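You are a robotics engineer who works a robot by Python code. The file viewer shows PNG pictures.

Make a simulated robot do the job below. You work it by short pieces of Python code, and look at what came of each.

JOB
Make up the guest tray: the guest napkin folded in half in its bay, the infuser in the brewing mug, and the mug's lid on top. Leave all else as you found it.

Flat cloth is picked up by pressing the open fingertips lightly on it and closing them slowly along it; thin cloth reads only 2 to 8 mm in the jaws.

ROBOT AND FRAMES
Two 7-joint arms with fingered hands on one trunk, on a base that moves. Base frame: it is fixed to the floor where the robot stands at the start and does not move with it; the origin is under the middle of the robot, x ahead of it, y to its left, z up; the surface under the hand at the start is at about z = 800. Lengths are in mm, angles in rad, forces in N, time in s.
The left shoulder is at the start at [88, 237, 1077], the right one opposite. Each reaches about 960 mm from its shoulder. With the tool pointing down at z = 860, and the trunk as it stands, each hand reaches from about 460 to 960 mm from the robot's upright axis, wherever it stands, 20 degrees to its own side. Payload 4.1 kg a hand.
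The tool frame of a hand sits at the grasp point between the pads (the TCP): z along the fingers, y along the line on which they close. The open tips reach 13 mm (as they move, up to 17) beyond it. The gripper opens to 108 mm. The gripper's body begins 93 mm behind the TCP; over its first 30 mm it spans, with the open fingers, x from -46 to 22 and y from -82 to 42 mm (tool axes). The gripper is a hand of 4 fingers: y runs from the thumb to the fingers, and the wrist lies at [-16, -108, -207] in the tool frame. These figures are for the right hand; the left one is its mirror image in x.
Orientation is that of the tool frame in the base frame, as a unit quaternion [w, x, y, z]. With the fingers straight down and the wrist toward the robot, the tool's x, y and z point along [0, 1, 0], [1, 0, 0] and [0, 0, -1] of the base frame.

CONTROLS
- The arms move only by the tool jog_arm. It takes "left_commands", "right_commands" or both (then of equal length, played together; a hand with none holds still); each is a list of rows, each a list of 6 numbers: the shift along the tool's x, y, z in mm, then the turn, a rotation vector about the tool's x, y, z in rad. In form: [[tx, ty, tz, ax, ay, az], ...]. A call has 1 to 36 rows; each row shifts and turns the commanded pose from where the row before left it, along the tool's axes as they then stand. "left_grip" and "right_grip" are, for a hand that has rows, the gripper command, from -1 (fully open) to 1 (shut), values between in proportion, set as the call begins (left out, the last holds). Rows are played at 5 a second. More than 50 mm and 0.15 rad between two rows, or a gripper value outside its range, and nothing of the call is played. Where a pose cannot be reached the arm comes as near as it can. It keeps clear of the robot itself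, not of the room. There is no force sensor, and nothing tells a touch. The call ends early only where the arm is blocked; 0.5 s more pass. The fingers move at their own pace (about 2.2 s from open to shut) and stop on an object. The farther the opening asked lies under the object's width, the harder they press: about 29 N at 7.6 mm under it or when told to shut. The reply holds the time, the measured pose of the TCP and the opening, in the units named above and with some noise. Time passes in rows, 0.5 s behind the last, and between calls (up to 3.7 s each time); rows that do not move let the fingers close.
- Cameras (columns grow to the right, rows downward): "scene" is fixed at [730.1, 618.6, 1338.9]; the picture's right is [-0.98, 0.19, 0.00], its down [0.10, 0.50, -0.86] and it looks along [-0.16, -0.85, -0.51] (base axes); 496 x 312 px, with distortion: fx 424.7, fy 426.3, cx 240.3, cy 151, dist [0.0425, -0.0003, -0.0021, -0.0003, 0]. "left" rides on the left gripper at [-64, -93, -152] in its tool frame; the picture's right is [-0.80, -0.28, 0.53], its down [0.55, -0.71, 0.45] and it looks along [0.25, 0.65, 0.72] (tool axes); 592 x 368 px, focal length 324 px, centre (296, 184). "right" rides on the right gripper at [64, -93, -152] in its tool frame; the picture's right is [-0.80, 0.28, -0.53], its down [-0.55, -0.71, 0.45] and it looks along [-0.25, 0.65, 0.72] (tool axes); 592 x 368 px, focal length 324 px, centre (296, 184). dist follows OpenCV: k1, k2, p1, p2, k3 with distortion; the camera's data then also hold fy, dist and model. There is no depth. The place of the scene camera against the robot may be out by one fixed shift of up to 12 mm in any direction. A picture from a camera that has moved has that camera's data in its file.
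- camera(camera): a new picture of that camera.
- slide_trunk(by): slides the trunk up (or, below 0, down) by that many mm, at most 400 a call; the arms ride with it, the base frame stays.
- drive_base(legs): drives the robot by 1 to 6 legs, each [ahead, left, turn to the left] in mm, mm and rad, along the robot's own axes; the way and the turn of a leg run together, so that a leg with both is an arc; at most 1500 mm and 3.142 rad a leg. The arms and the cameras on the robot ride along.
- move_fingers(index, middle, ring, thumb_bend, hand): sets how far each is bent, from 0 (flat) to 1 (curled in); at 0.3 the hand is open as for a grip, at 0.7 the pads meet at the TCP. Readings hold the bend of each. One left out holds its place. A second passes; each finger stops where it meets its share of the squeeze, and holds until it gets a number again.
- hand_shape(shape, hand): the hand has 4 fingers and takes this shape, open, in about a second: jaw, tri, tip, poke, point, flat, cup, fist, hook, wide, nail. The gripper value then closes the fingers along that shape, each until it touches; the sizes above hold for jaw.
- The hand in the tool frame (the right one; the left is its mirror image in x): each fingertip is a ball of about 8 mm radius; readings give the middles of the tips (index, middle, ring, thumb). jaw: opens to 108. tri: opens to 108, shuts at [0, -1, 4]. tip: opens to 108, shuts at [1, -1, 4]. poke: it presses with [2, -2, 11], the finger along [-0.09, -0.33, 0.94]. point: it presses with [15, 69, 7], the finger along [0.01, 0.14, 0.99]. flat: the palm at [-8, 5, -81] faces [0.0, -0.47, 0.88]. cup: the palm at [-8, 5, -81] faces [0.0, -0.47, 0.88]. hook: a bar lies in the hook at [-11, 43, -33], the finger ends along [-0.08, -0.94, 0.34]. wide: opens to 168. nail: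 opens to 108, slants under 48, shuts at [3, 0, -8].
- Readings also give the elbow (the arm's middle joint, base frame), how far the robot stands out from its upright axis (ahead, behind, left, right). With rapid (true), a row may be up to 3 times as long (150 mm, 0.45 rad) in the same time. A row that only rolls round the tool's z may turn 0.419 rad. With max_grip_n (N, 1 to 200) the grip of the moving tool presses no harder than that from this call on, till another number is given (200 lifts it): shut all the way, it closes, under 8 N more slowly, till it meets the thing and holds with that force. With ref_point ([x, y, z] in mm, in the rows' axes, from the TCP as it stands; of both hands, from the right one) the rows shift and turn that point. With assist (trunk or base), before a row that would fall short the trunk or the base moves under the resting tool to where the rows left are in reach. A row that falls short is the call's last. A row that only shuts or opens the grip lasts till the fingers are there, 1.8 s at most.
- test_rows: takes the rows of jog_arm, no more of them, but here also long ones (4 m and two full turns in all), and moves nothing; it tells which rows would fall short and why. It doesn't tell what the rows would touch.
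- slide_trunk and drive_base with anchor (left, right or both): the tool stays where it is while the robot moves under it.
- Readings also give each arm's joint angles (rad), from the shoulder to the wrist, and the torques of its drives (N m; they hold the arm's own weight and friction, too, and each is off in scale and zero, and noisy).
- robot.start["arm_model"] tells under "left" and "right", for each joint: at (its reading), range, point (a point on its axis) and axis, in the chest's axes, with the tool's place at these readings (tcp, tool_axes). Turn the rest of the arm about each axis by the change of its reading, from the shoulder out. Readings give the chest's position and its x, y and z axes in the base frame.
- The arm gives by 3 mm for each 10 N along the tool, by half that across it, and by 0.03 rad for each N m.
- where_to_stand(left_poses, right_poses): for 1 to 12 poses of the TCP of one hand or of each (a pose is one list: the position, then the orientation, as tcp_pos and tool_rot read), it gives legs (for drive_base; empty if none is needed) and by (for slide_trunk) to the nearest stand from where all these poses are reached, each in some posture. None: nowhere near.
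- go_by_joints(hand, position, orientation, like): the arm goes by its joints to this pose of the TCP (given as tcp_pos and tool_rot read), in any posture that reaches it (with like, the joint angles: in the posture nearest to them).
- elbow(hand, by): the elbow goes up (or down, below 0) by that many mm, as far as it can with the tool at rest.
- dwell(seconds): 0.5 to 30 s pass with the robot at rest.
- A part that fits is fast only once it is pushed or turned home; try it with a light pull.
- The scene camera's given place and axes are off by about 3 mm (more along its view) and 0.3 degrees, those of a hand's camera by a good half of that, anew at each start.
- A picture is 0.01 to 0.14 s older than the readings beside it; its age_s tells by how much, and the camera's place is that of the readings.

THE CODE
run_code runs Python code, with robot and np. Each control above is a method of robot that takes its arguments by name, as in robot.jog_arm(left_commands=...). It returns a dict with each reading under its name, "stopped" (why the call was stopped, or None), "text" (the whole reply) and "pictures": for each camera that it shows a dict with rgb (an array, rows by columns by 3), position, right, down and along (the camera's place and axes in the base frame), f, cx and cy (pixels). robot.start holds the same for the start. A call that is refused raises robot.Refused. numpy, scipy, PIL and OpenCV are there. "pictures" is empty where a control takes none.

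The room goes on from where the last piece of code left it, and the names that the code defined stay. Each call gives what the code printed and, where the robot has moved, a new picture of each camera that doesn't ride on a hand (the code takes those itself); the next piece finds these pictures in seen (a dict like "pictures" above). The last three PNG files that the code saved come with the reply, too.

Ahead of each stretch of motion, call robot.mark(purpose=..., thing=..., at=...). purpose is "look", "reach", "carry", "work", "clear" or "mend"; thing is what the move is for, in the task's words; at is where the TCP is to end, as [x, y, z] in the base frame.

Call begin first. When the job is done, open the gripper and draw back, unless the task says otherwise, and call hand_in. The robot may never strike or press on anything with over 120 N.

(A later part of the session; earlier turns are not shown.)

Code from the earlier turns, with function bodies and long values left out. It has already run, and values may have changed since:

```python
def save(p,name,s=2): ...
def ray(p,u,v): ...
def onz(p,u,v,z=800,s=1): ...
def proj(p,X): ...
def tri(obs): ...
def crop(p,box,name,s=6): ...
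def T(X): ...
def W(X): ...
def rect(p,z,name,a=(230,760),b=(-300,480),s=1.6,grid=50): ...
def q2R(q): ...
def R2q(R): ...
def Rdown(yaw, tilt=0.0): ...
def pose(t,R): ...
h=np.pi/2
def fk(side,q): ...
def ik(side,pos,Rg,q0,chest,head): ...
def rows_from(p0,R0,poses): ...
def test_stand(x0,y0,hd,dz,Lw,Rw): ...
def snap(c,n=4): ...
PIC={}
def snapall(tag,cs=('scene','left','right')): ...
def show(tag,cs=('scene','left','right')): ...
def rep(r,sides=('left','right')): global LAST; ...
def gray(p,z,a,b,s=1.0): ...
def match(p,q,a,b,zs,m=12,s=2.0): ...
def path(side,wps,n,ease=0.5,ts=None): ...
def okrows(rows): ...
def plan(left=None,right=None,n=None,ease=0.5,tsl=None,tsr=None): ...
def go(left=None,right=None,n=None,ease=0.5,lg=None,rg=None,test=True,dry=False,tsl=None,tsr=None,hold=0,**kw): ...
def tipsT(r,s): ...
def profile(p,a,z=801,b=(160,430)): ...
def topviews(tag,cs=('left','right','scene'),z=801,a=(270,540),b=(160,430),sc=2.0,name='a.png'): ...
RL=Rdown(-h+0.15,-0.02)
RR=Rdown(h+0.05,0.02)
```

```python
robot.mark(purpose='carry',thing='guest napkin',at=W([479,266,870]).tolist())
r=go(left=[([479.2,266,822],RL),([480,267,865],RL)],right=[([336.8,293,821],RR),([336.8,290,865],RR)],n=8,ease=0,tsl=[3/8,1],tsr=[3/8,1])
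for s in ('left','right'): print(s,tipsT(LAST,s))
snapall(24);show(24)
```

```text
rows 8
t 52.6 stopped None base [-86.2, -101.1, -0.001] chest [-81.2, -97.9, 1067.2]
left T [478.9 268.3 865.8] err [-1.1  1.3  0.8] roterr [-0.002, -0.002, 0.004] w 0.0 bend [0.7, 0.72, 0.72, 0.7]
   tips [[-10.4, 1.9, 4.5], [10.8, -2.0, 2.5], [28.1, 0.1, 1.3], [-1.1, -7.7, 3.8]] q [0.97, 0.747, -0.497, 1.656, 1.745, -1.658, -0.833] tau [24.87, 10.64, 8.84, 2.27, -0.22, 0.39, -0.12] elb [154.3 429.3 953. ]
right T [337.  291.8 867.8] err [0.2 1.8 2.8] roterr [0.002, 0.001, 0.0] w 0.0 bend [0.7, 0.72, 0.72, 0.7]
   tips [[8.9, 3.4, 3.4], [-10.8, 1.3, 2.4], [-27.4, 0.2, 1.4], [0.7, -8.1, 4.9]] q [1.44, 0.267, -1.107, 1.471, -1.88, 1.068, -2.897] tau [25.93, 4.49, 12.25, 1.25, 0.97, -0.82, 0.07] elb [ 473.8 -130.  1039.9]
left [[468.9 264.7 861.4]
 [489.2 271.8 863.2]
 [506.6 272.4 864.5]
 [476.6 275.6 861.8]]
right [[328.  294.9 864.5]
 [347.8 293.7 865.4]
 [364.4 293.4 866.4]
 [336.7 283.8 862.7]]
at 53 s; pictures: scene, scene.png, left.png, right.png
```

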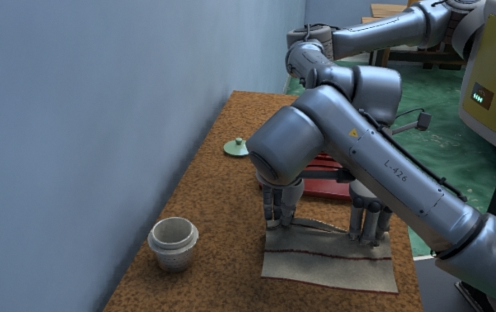

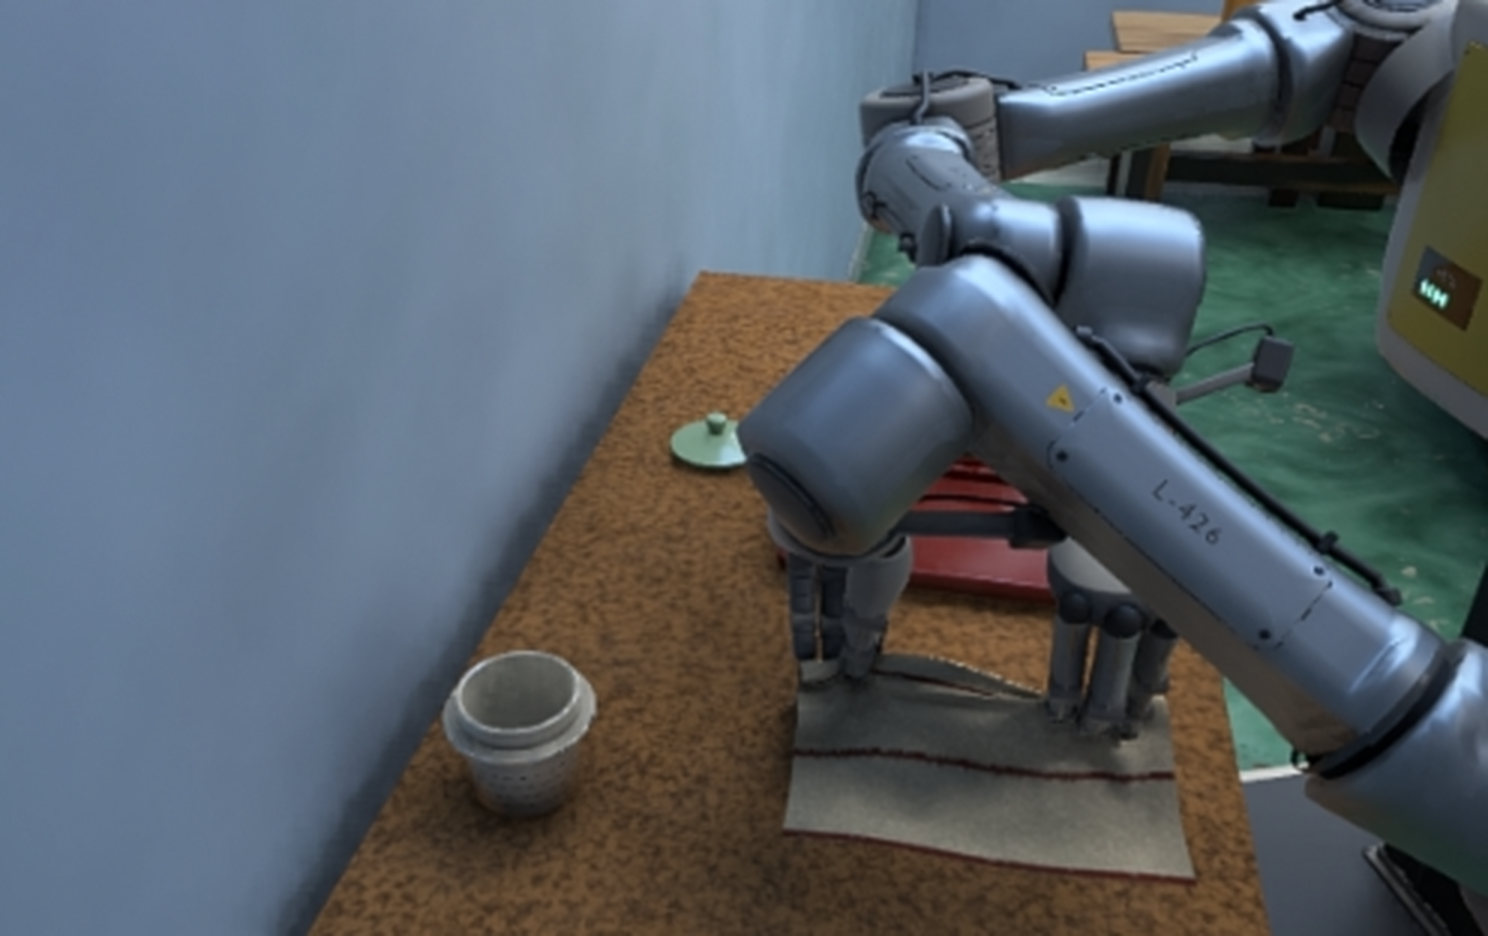

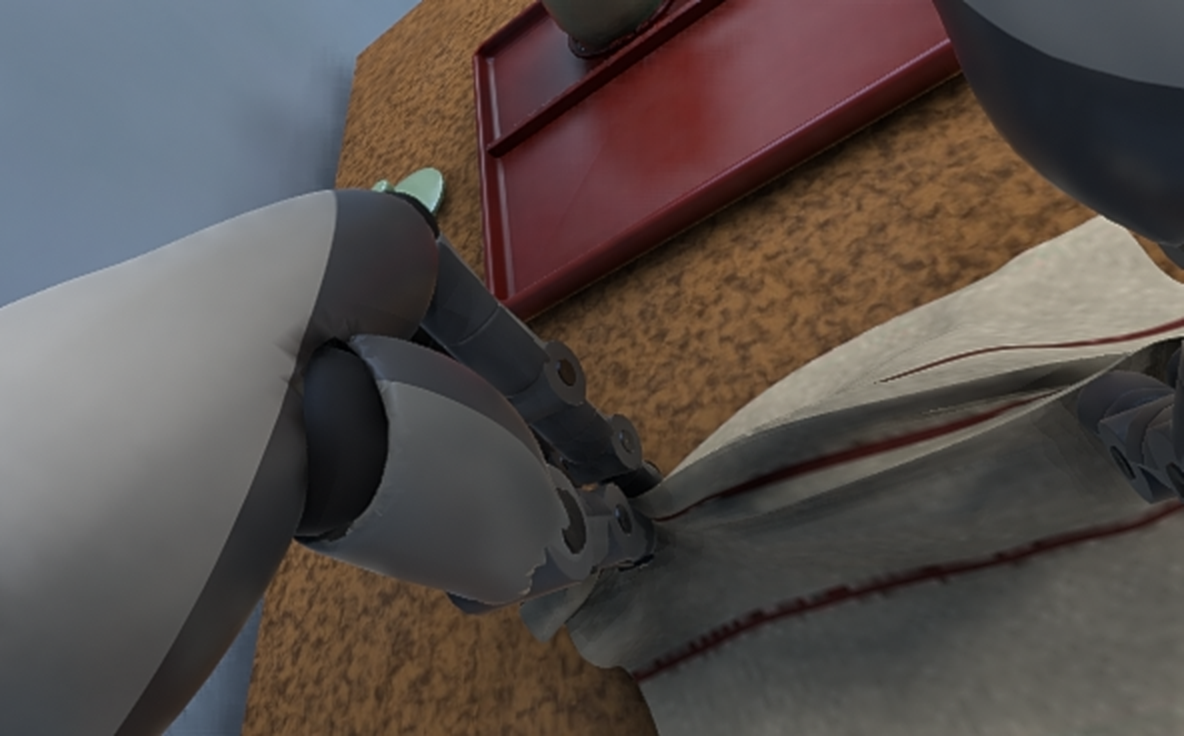

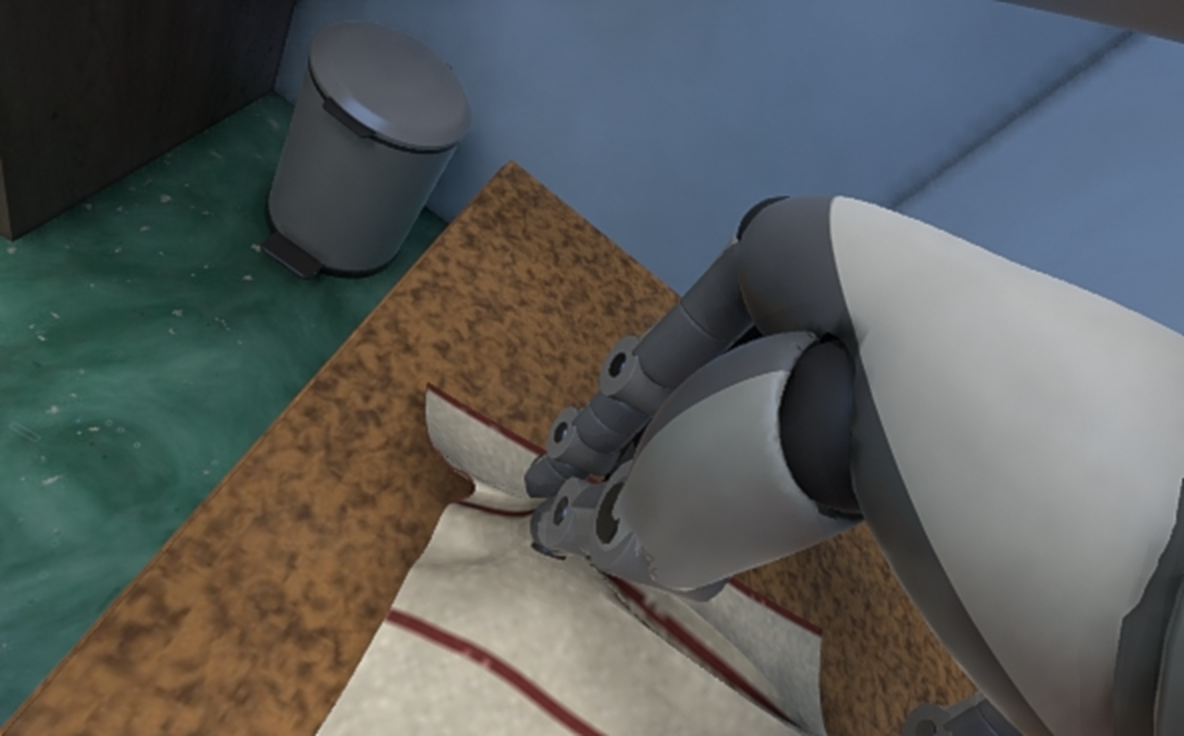

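```python
robot.mark(purpose='carry',thing='guest napkin',at=W([488,226,928]).tolist())
RL=Rdown(-h+0.06,0.0);RR=Rdown(h-0.06,0.0)
r=go(left=[([483,258,900],Rdown(-h+0.1,-0.01)),([489,226,928],RL)],right=[([340.5,272,899],Rdown(h,0.01)),([346.5,232,926],RR)],n=8,ease=0.6,tsl=[.45,1],tsr=[.45,1])
for s in ('left','right'): print(s,tipsT(LAST,s))
snapall(25);show(25)
```

```text
rows 8
t 54.9 stopped None base [-86.1, -101.1, -0.001] chest [-80.2, -97.3, 1068.6]
left T [488.8 226.5 927.5] err [-0.2  0.5 -0.5] roterr [-0.002, 0.001, 0.0] w 0.0 bend [0.7, 0.72, 0.72, 0.7]
   tips [[-10.4, 1.9, 4.5], [10.8, -2.0, 2.5], [28.1, 0.1, 1.3], [-1.1, -7.7, 3.8]] q [1.105, 0.698, -0.506, 1.648, 1.806, -1.73, -0.773] tau [24.57, 10.49, 9.64, 2.05, -0.28, 0.35, -0.03] elb [194.8 412.  990.6]
right T [348.1 233.3 926.8] err [1.6 1.3 0.8] roterr [-0.004, -0.003, 0.0] w 0.0 bend [0.7, 0.72, 0.72, 0.7]
   tips [[8.9, 3.4, 3.4], [-10.8, 1.3, 2.4], [-27.4, 0.2, 1.4], [0.7, -8.1, 4.9]] q [1.496, 0.407, -1.042, 1.66, -1.861, 1.206, -2.71] tau [25.16, 5.25, 11.91, 0.15, 0.8, -0.76, 0.05] elb [ 496.  -176.6 1081.3]
left [[478.6 223.9 923. ]
 [499.5 229.1 925. ]
 [516.9 228.1 926.2]
 [487.3 234.1 923.7]]
right [[339.4 237.3 923.4]
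 [358.9 234.  924.4]
 [375.4 231.9 925.5]
 [346.9 225.3 921.9]]
at 55 s; pictures: scene, scene.png, left.png, right.png
```

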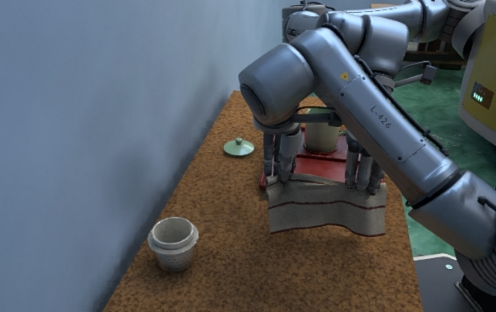

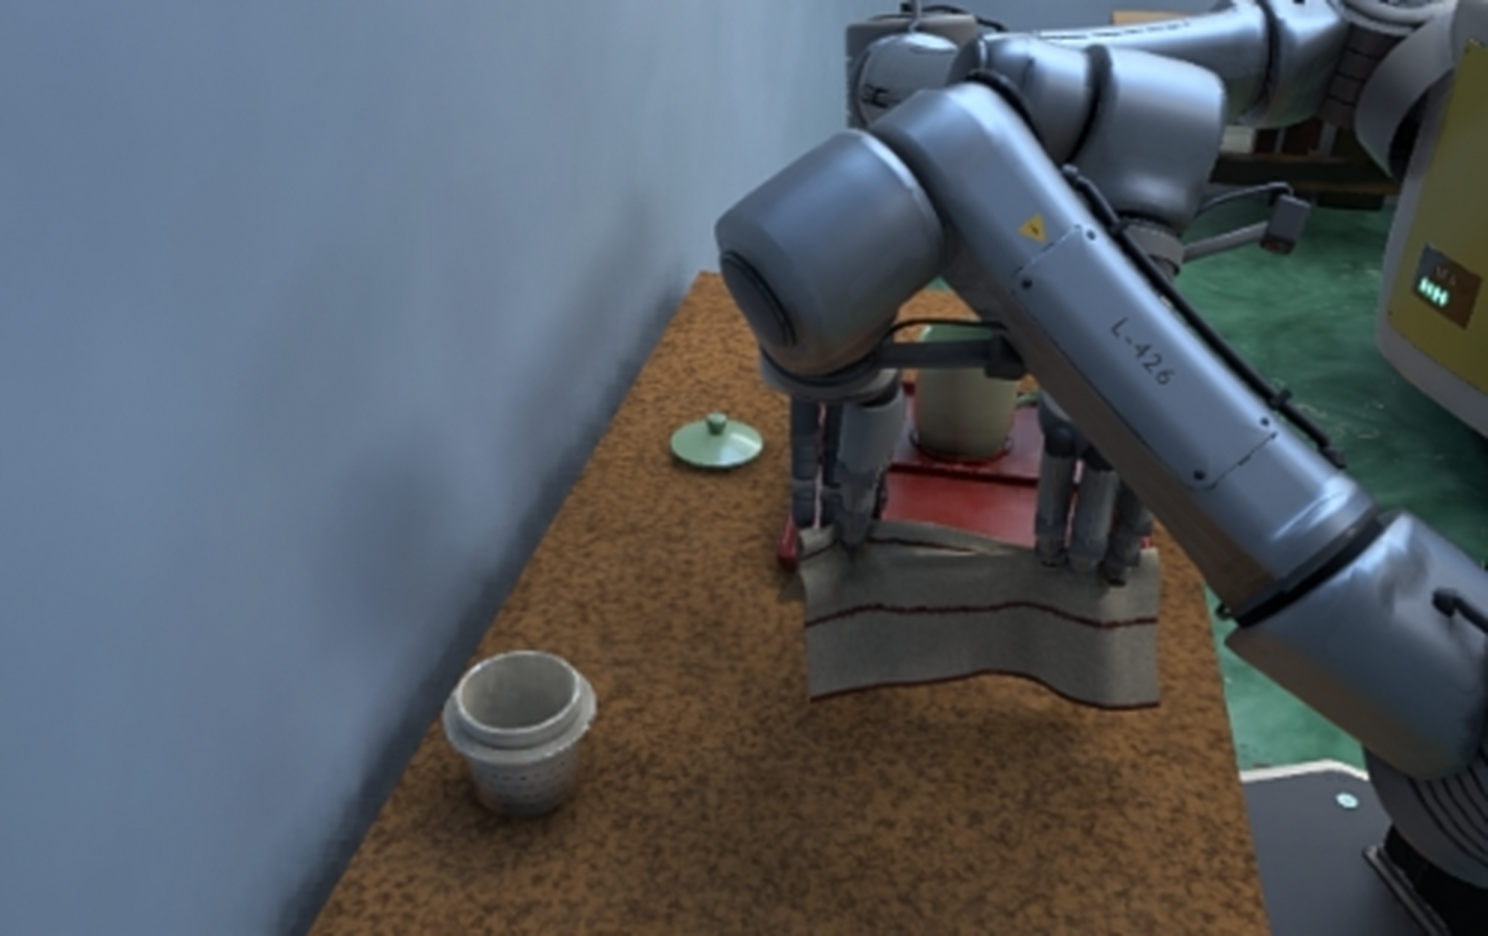

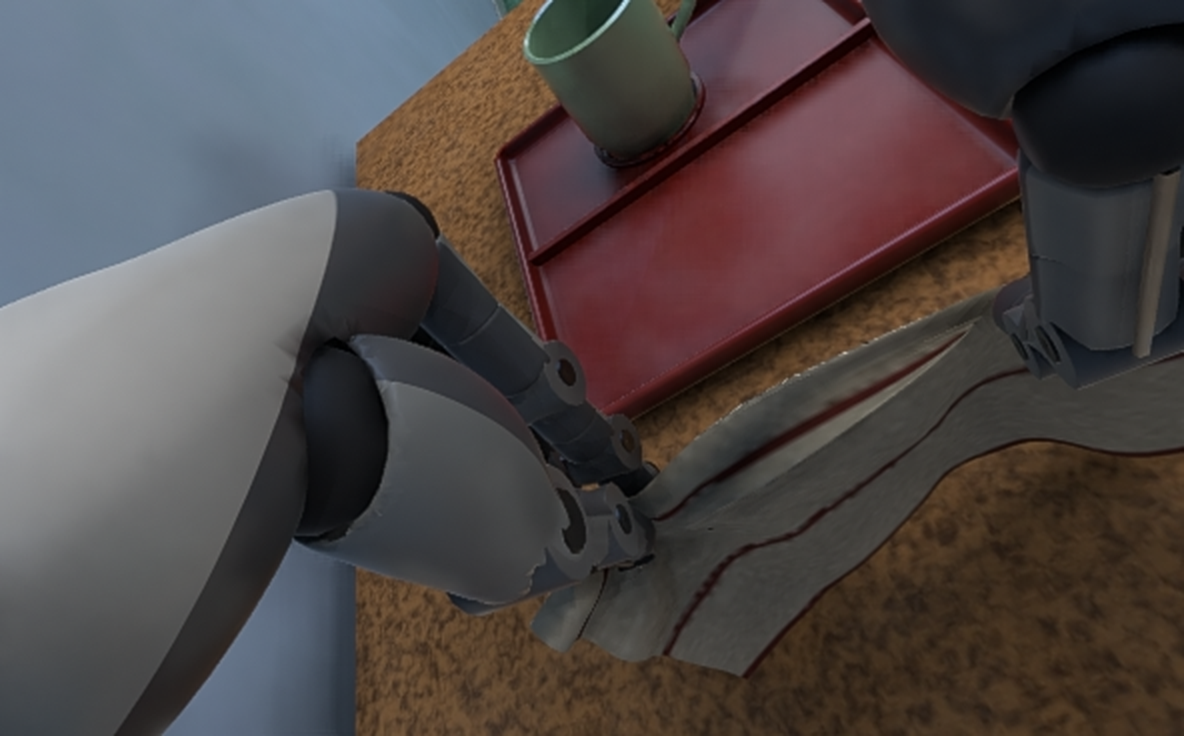

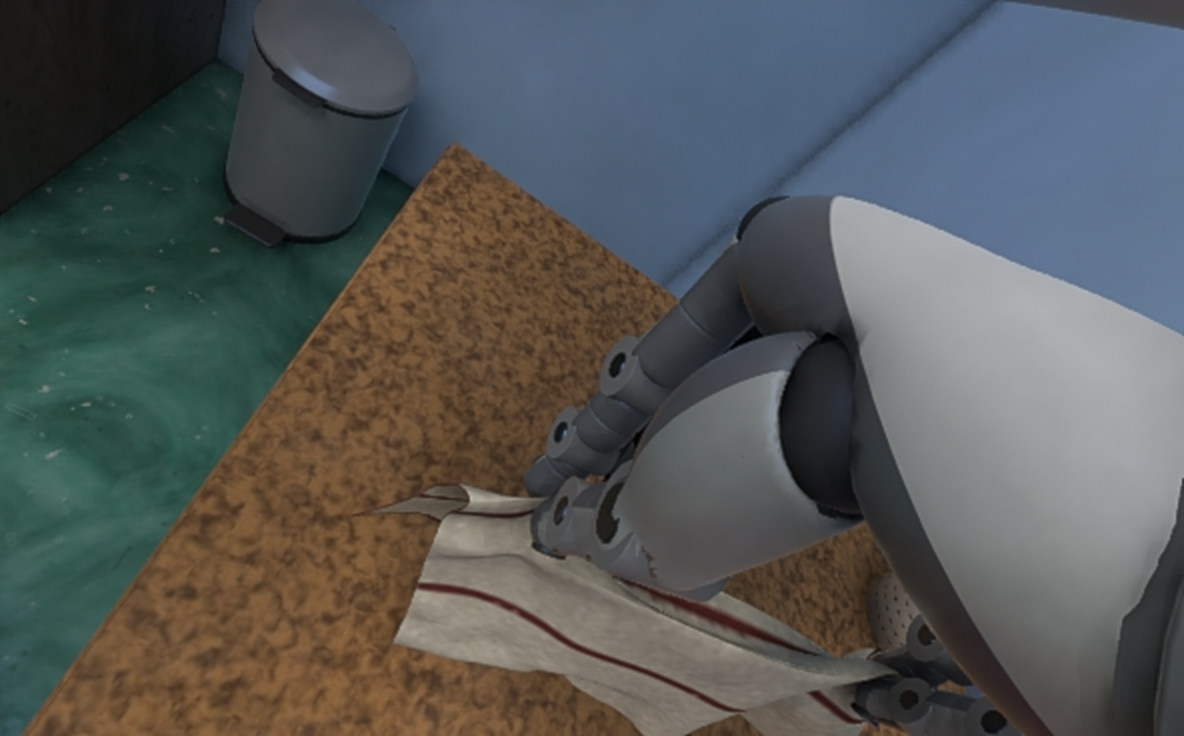

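```python
S_,L_,R_=PIC[25,'scene'],PIC[25,'left'],PIC[25,'right']
X,e=tri([(S_,810,700,3),(L_,745,676,2)]);print('hem far',T(X),e)
X,e=tri([(S_,1158,704,3),(R_,352,516,2)]);print('hem near',T(X),e)
X,e=tri([(S_,805,625,3),(L_,667,653,2)]);print('s3 far',T(X),e)
for nm,(u,v) in dict(rightcorner=(395,643),s1near=(418,587),stripe2=(445,513),rfar=(680,735),s1far=(745,711)).items():
    o,d=ray(R_,u/2-.25,v/2-.25);o=T(o);d=T(d)
    print(nm,[np.round(o+d*(z-o[2])/d[2]).tolist() for z in (920,900,880,860,840,825,810)])
crop(R_,(160,220,480,368),'a.png',4);crop(L_,(250,120,592,368),'b.png',4);crop(S_,(250,160,400,250),'c.png',9)
```

```text
hem far [503.5 257.1 813.4] [0.3, 0.3]
hem near [302.4 236.2 830.4] [1.6, 1.6]
s3 far [509.1 253.4 867.4] [0.2, 0.2]
rightcorner [[317.0, 181.0, 920.0], [321.0, 186.0, 900.0], [326.0, 190.0, 880.0], [331.0, 195.0, 860.0], [336.0, 199.0, 840.0], [339.0, 203.0, 825.0], [343.0, 206.0, 810.0]]
s1near [[316.0, 194.0, 920.0], [321.0, 201.0, 900.0], [326.0, 207.0, 880.0], [331.0, 213.0, 860.0], [336.0, 219.0, 840.0], [339.0, 224.0, 825.0], [343.0, 229.0, 810.0]]
stripe2 [[315.0, 214.0, 920.0], [320.0, 223.0, 900.0], [325.0, 232.0, 880.0], [329.0, 240.0, 860.0], [334.0, 249.0, 840.0], [337.0, 256.0, 825.0], [341.0, 262.0, 810.0]]
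rfar [[399.0, 188.0, 920.0], [414.0, 193.0, 900.0], [430.0, 199.0, 880.0], [445.0, 204.0, 860.0], [460.0, 210.0, 840.0], [472.0, 214.0, 825.0], [483.0, 218.0, 810.0]]
s1far [[421.0, 201.0, 920.0], [439.0, 208.0, 900.0], [457.0, 216.0, 880.0], [476.0, 223.0, 860.0], [494.0, 230.0, 840.0], [507.0, 235.0, 825.0], [521.0, 240.0, 810.0]]
at 55 s; pictures: a.png, b.png, c.png
```

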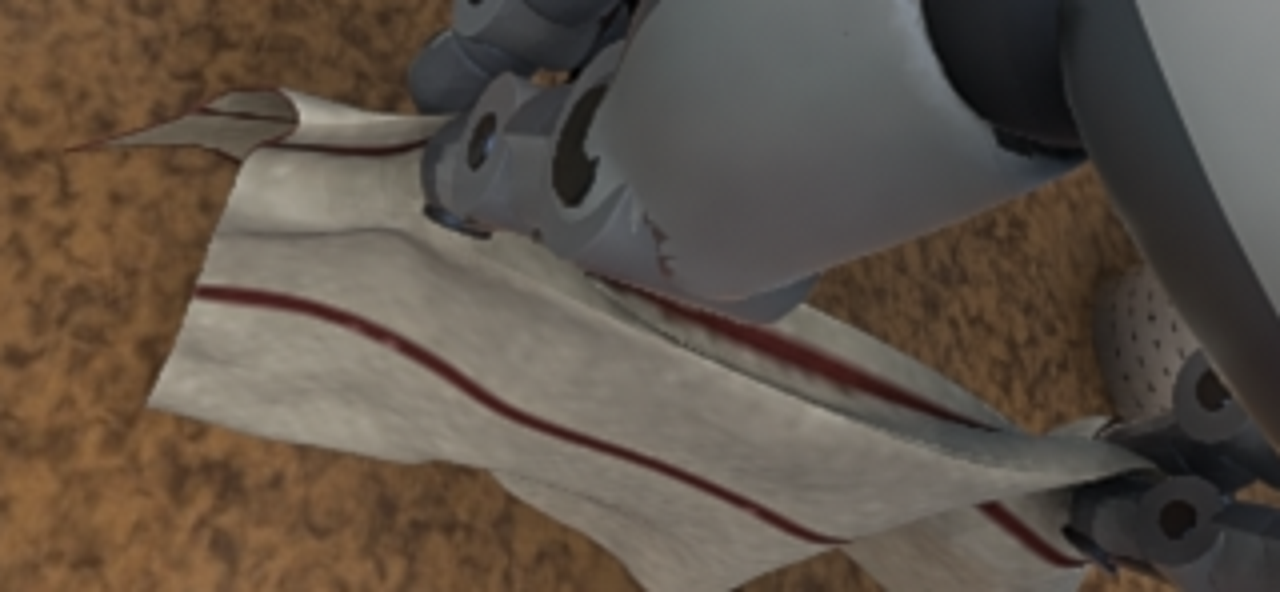

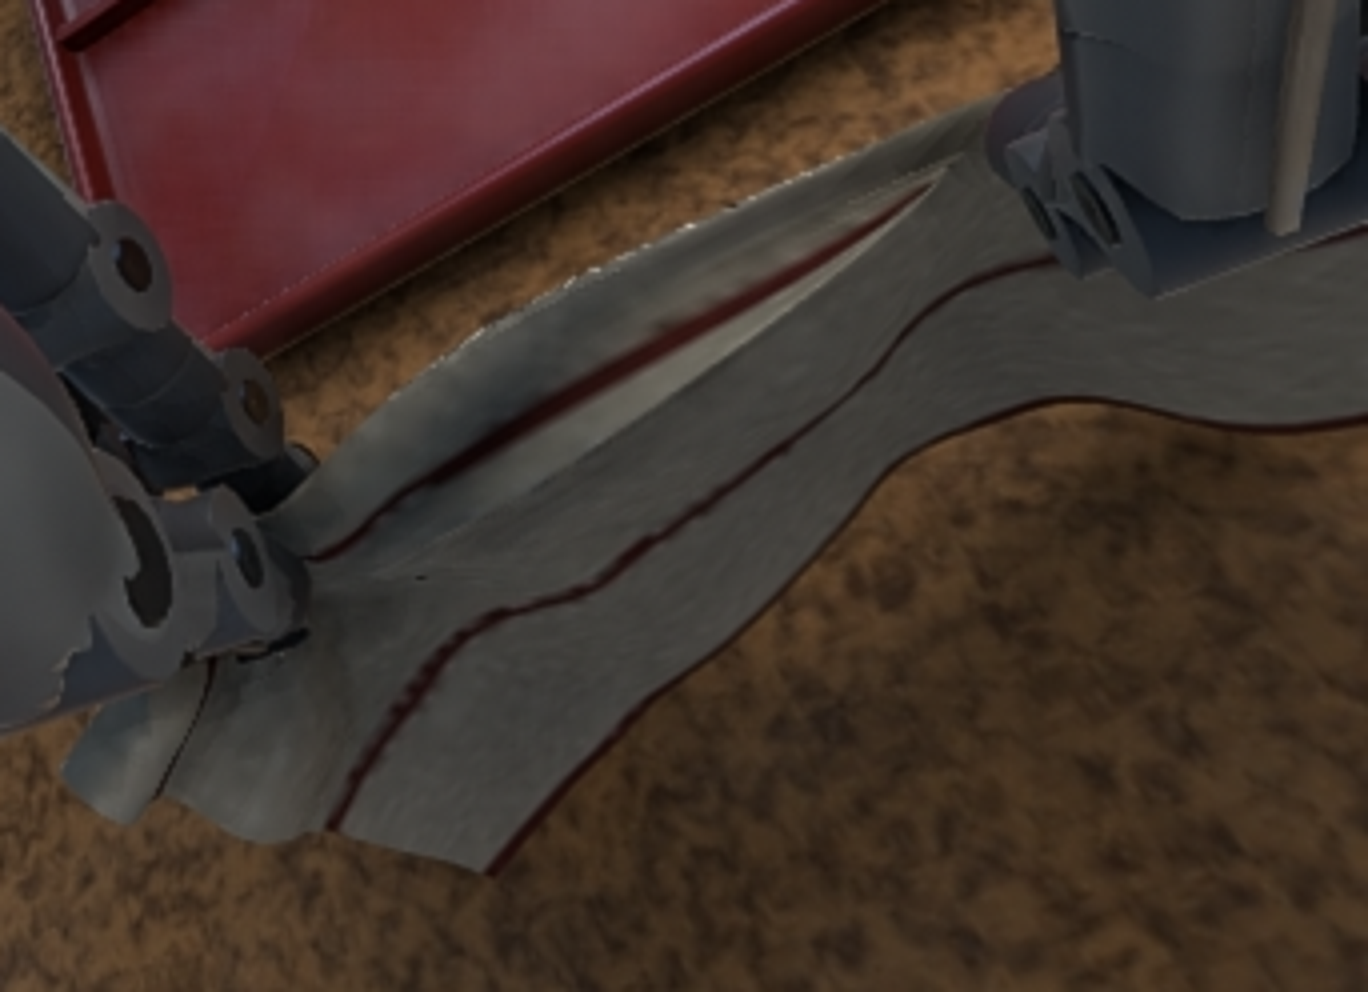

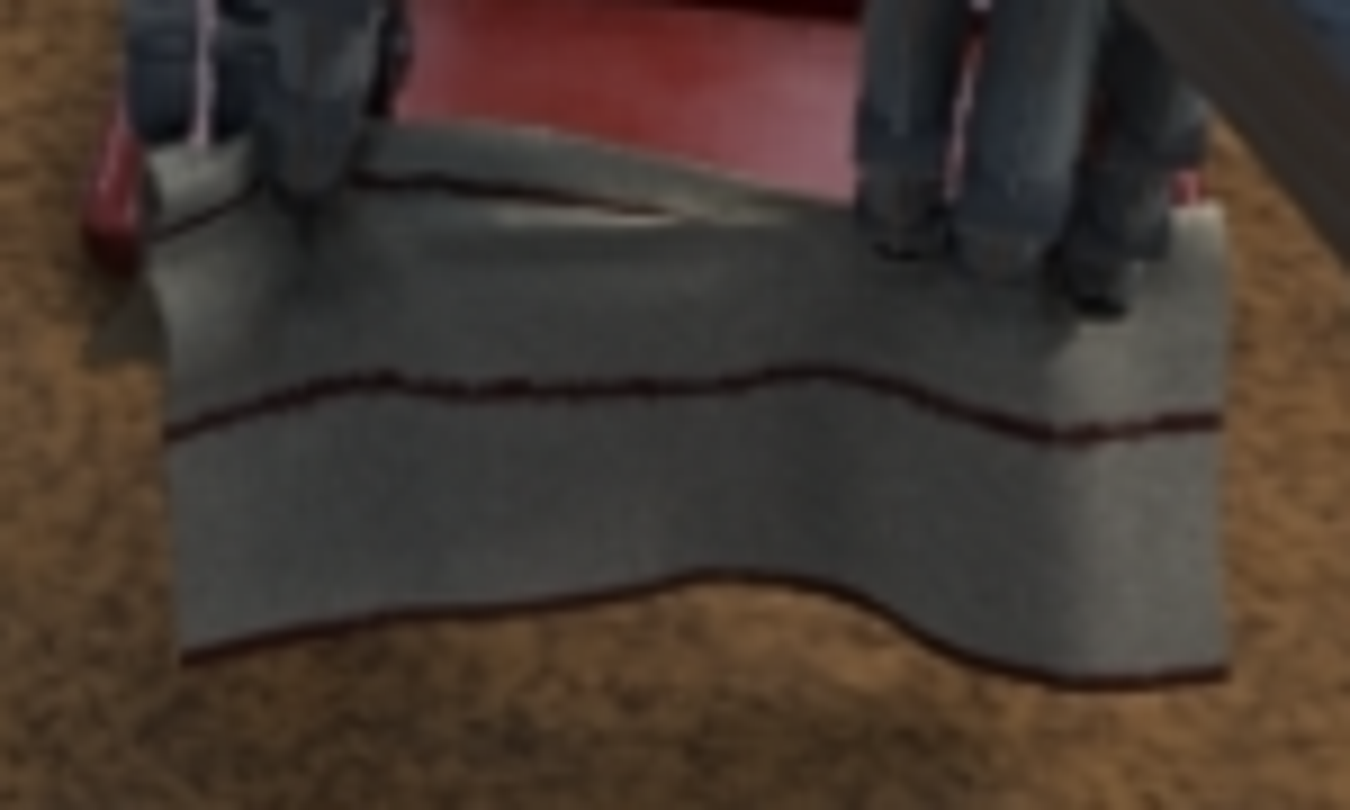

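```python
robot.mark(purpose='carry',thing='guest napkin',at=W([489,-3,826]).tolist())
RL=Rdown(-h+0.12,0.15);RR=Rdown(h-0.03,0.08)
Lw=[([489,180,908],Rdown(-h+0.08,0.04)),([489,112,898],Rdown(-h+0.1,0.08)),([489,55,884],Rdown(-h+0.12,0.12)),([489,16,856],RL),([489,-2,828],RL)]
Rw=[([346.5,181,906],Rdown(h-0.05,0.03)),([346.5,109,896],Rdown(h-0.04,0.05)),([346.5,49,882],Rdown(h-0.03,0.07)),([346.5,9,854],RR),([346.5,-9,826],RR)]
ts=[.18,.42,.64,.84,1]
r=go(left=Lw,right=Rw,n=20,ease=0.5,tsl=ts,tsr=ts)
for s in ('left','right'): print(s,tipsT(LAST,s))
snapall(26);show(26)
```

```text
rows 20
t 59.8 stopped None base [-86.1, -101.1, -0.001] chest [-81.5, -99.8, 1068.5]
left T [489.2  -3.2 828.2] err [ 0.2 -1.2  0.2] roterr [-0.002, -0.002, 0.0] w 0.0 bend [0.7, 0.72, 0.72, 0.7]
   tips [[-10.1, 2.7, 3.5], [11.4, -1.5, 2.9], [28.1, 0.1, 1.3], [-1.0, -7.5, 4.0]] q [1.112, 0.36, -0.859, 1.836, 1.379, -1.52, -0.346] tau [23.24, 6.09, 9.83, 2.61, -1.11, 0.49, -0.09] elb [260.2 304.2 932.1]
right T [348.9  -8.6 827.5] err [2.4 0.4 1.5] roterr [-0.003, 0.0, -0.002] w 0.0 bend [0.7, 0.72, 0.72, 0.7]
   tips [[8.9, 3.4, 3.4], [-10.8, 1.3, 2.4], [-27.4, 0.2, 1.4], [0.7, -8.1, 4.9]] q [1.056, 1.002, -1.016, 2.325, -1.974, 1.004, -2.731] tau [18.33, 6.7, 9.18, 1.61, 0.94, -0.87, 0.15] elb [ 488.8 -440.8 1015. ]
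left [[479.5  -6.5 824.1]
 [500.3   0.1 825.8]
 [517.1   0.3 827.5]
 [487.3   4.7 825.3]]
right [[340.1  -4.7 824.4]
 [359.8  -7.5 825.2]
 [376.3  -9.2 826.1]
 [348.  -16.3 822. ]]
at 60 s; pictures: scene, scene.png, left.png, right.png
```

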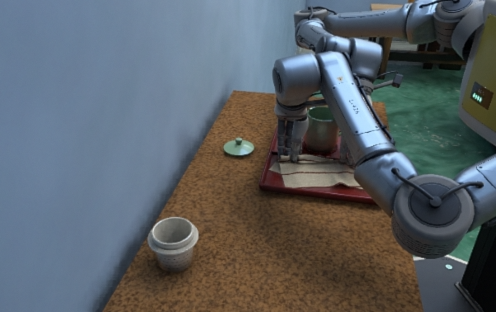

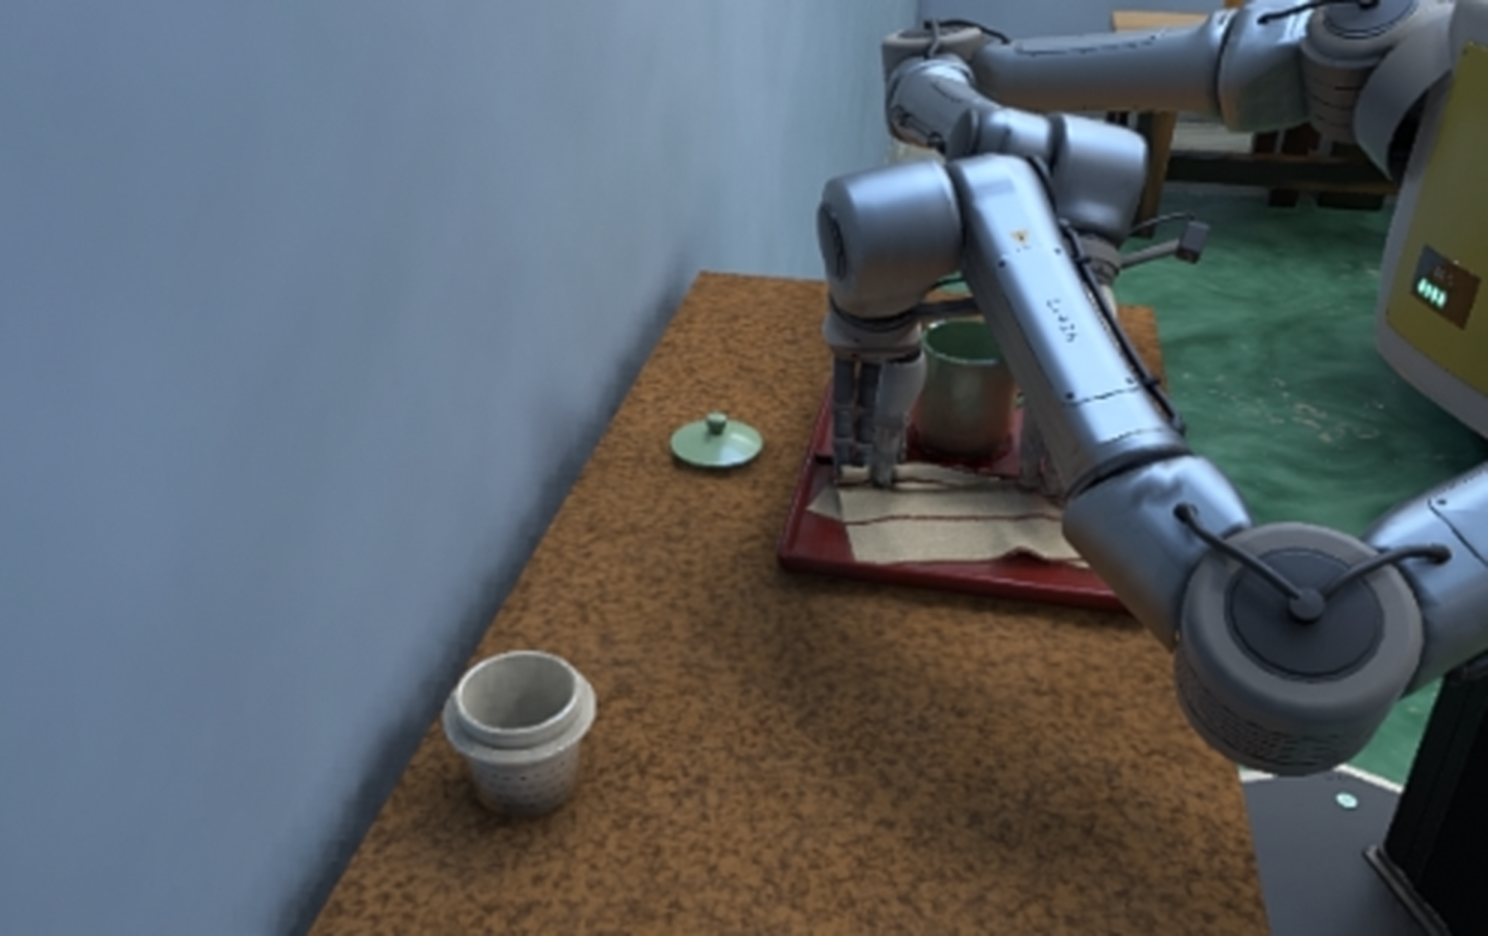

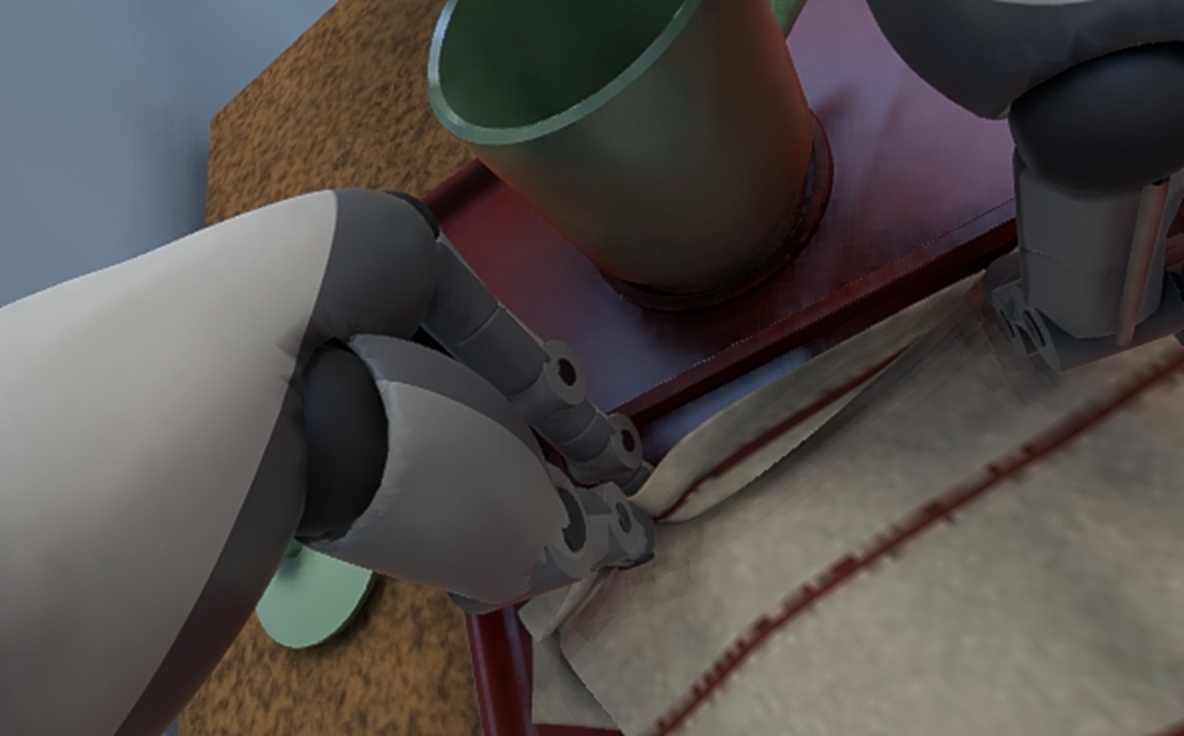

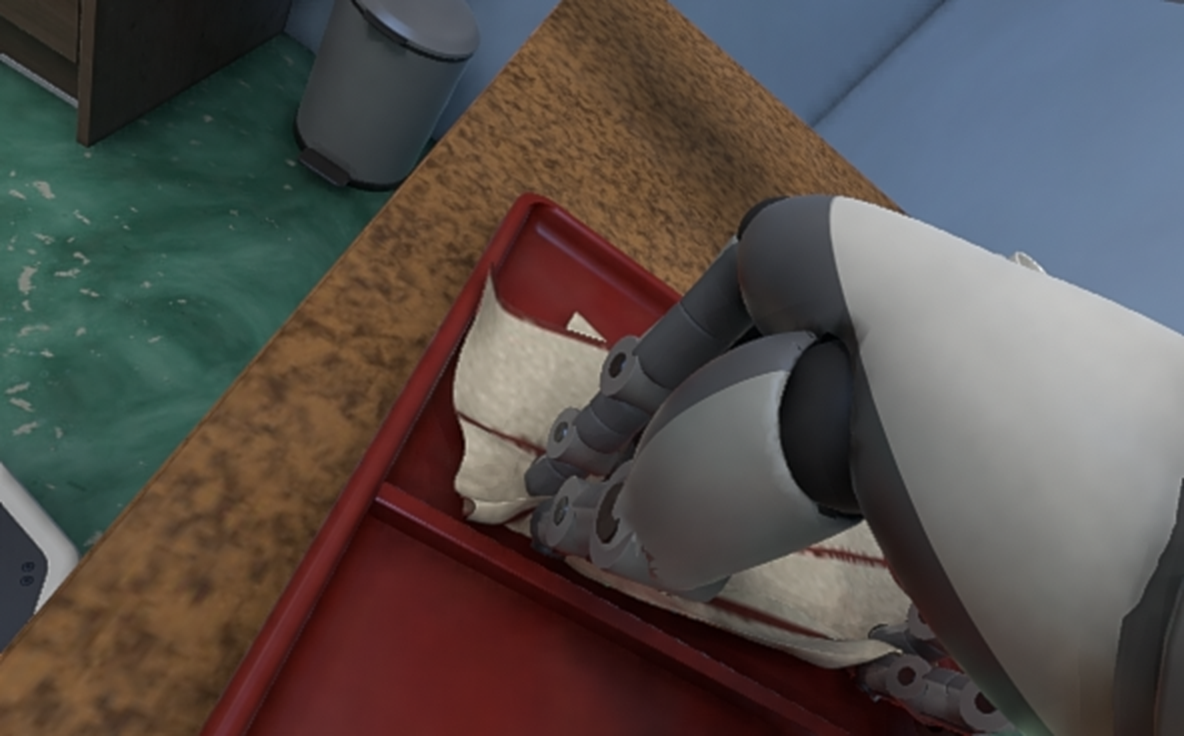

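```python
topviews(26,z=808,a=(270,570),b=(-60,140),sc=2.6)
crop(PIC[26,'scene'],(250,130,400,210),'b.png',9)
S_,L_,R_=PIC[26,'scene'],PIC[26,'left'],PIC[26,'right']
for nm,p,u,v,s in [('top near',R_,492,264,2),('bot near',R_,577,313,2),('top far',S_,856,563,3),('bot far',S_,806,510,3),('bot far L',L_,533,724,2)]:
    print(nm,[T(onz(p,u,v,z,s)) for z in (807,815,822)])
```

```text
top near [array([296. ,  79.8, 807. ]), array([295.3,  70.6, 815. ]), array([294.6,  62.5, 822. ])]
bot near [array([334.5,  84. , 807. ]), array([331.9,  74.6, 815. ]), array([329.6,  66.4, 822. ])]
top far [array([493.9,  98. , 807. ]), array([493. , 109.3, 815. ]), array([492.2, 119.3, 822. ])]
bot far [array([539.6,  36.2, 807. ]), array([538. ,  48.5, 815. ]), array([536.6,  59.2, 822. ])]
bot far L [array([542.8,  43.9, 807. ]), array([537.2,  44.6, 815. ]), array([532.3,  45.1, 822. ])]
at 60 s; pictures: a.png, b.png
```

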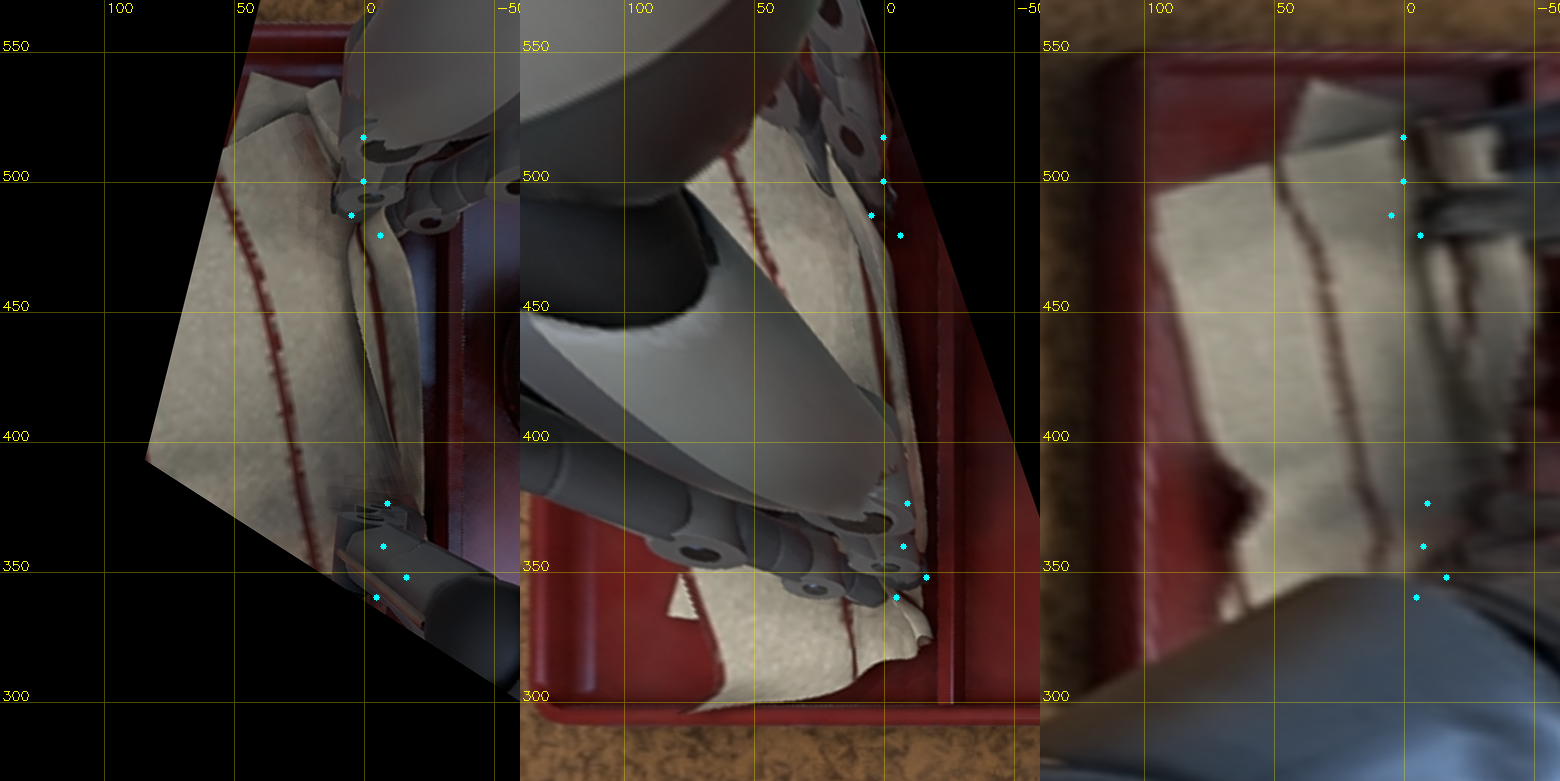

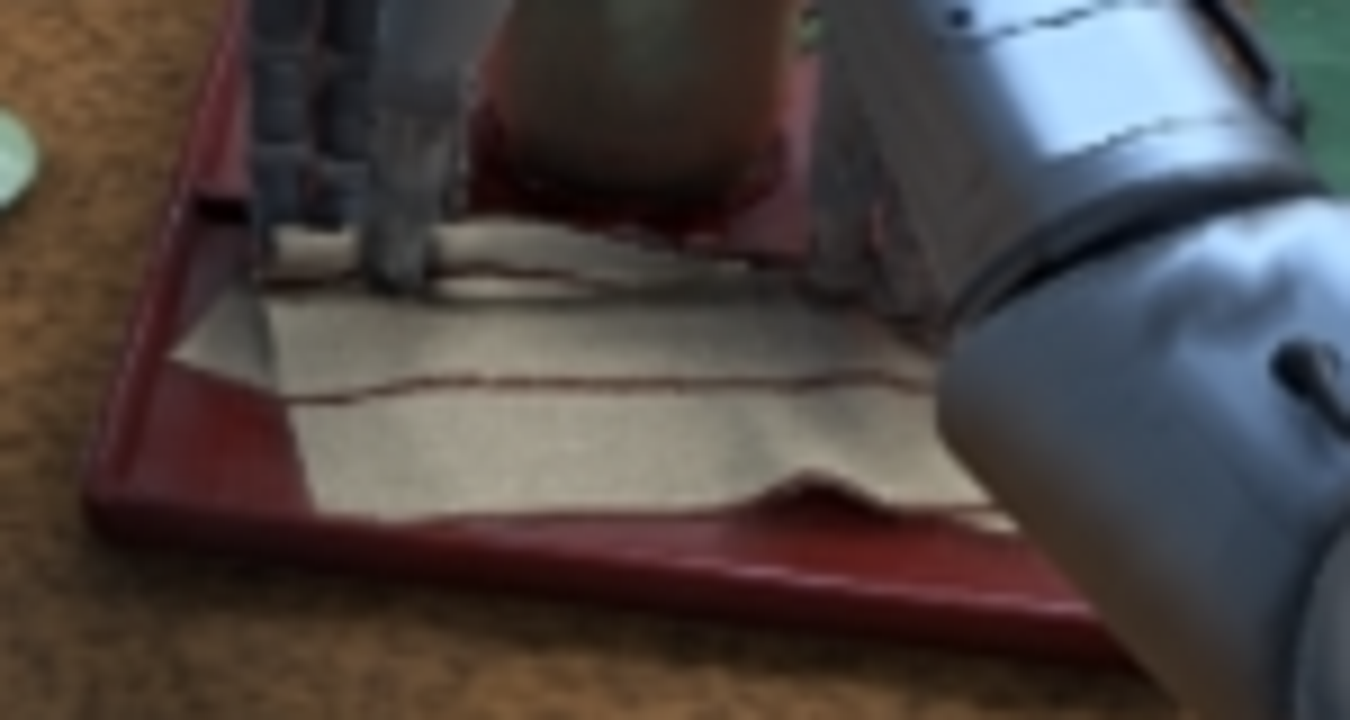

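```python
robot.mark(purpose='mend',thing='guest napkin',at=W([486,-13,830]).tolist())
RL=Rdown(-h+0.06,0.05);RR=Rdown(h-0.06,0.08)
r=go(left=[([486,-13,830],RL)],right=[([343.5,-8,823],RR)],n=3,ease=0.3)
r=go(left=[([486,-12,832],RL),([492,-6,845],Rdown(-h+0.03,-0.1)),([505,0,872],Rdown(-h,-0.3))],n=7,ease=0,tsl=[2/7,4/7,1],lg=0.44)
for s in ('left','right'): print(s,tipsT(LAST,s))
snapall(27);topviews(27,z=808,a=(270,570),b=(-60,140),sc=2.6)
crop(PIC[27,'scene'],(250,130,400,210),'b.png',9);show(27,('left',))
```

```text
rows 3
t 61.8 stopped None base [-86.1, -101.1, -0.001] chest [-81.6, -99.6, 1068.5]
left T [485.1 -12.1 830.1] err [-0.9  0.9  0.1] roterr [0.001, -0.007, -0.0] w 0.0 bend [0.7, 0.72, 0.72, 0.7]
   tips [[-10.1, 2.7, 3.5], [11.4, -1.5, 2.9], [28.1, 0.1, 1.3], [-1.0, -7.5, 4.0]] q [1.077, 0.358, -0.819, 1.834, 1.44, -1.485, -0.426] tau [23.19, 5.16, 9.65, 2.63, -0.67, 0.47, -0.06] elb [252.4 305.2 923. ]
right T [345.6  -8.1 824.2] err [ 2.1 -0.1  1.2] roterr [-0.005, -0.001, -0.0] w 0.0 bend [0.7, 0.72, 0.72, 0.7]
   tips [[8.8, 3.7, 5.6], [-10.8, 1.3, 2.4], [-27.4, 0.2, 1.4], [0.7, -8.1, 4.9]] q [1.049, 0.99, -1.014, 2.34, -2.016, 1.026, -2.677] tau [17.81, 7.11, 8.79, 0.97, 0.64, -0.7, 0.14] elb [ 489.3 -434.7 1008.6]
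rows 7
t 64.3 stopped None base [-86.1, -101.1, -0.001] chest [-81.4, -99.5, 1068.5]
left T [504.1   2.8 872.8] err [-0.9  2.8  0.8] roterr [-0.002, -0.005, 0.006] w 30.5 bend [0.58, 0.59, 0.59, 0.58]
   tips [[-7.6, 23.6, 5.0], [10.6, 23.0, 4.5], [28.0, 23.9, 0.1], [0.5, -23.5, 3.7]] q [1.005, 0.374, -0.6, 1.724, 1.693, -1.421, -0.67] tau [23.45, 5.52, 8.18, 3.46, -0.13, 0.71, 0.03] elb [234.4 318.9 904.9]
left [[496.6 -21.3 875. ]
 [514.8 -20.4 875.4]
 [532.2 -19.9 879.9]
 [504.5  24.1 862.3]]
right [[335.2  -2.3 819.4]
 [354.5  -7.3 821.4]
 [371.1  -8.3 823. ]
 [342.6 -14.6 819. ]]
at 64 s; pictures: scene, a.png, b.png, left.png
```

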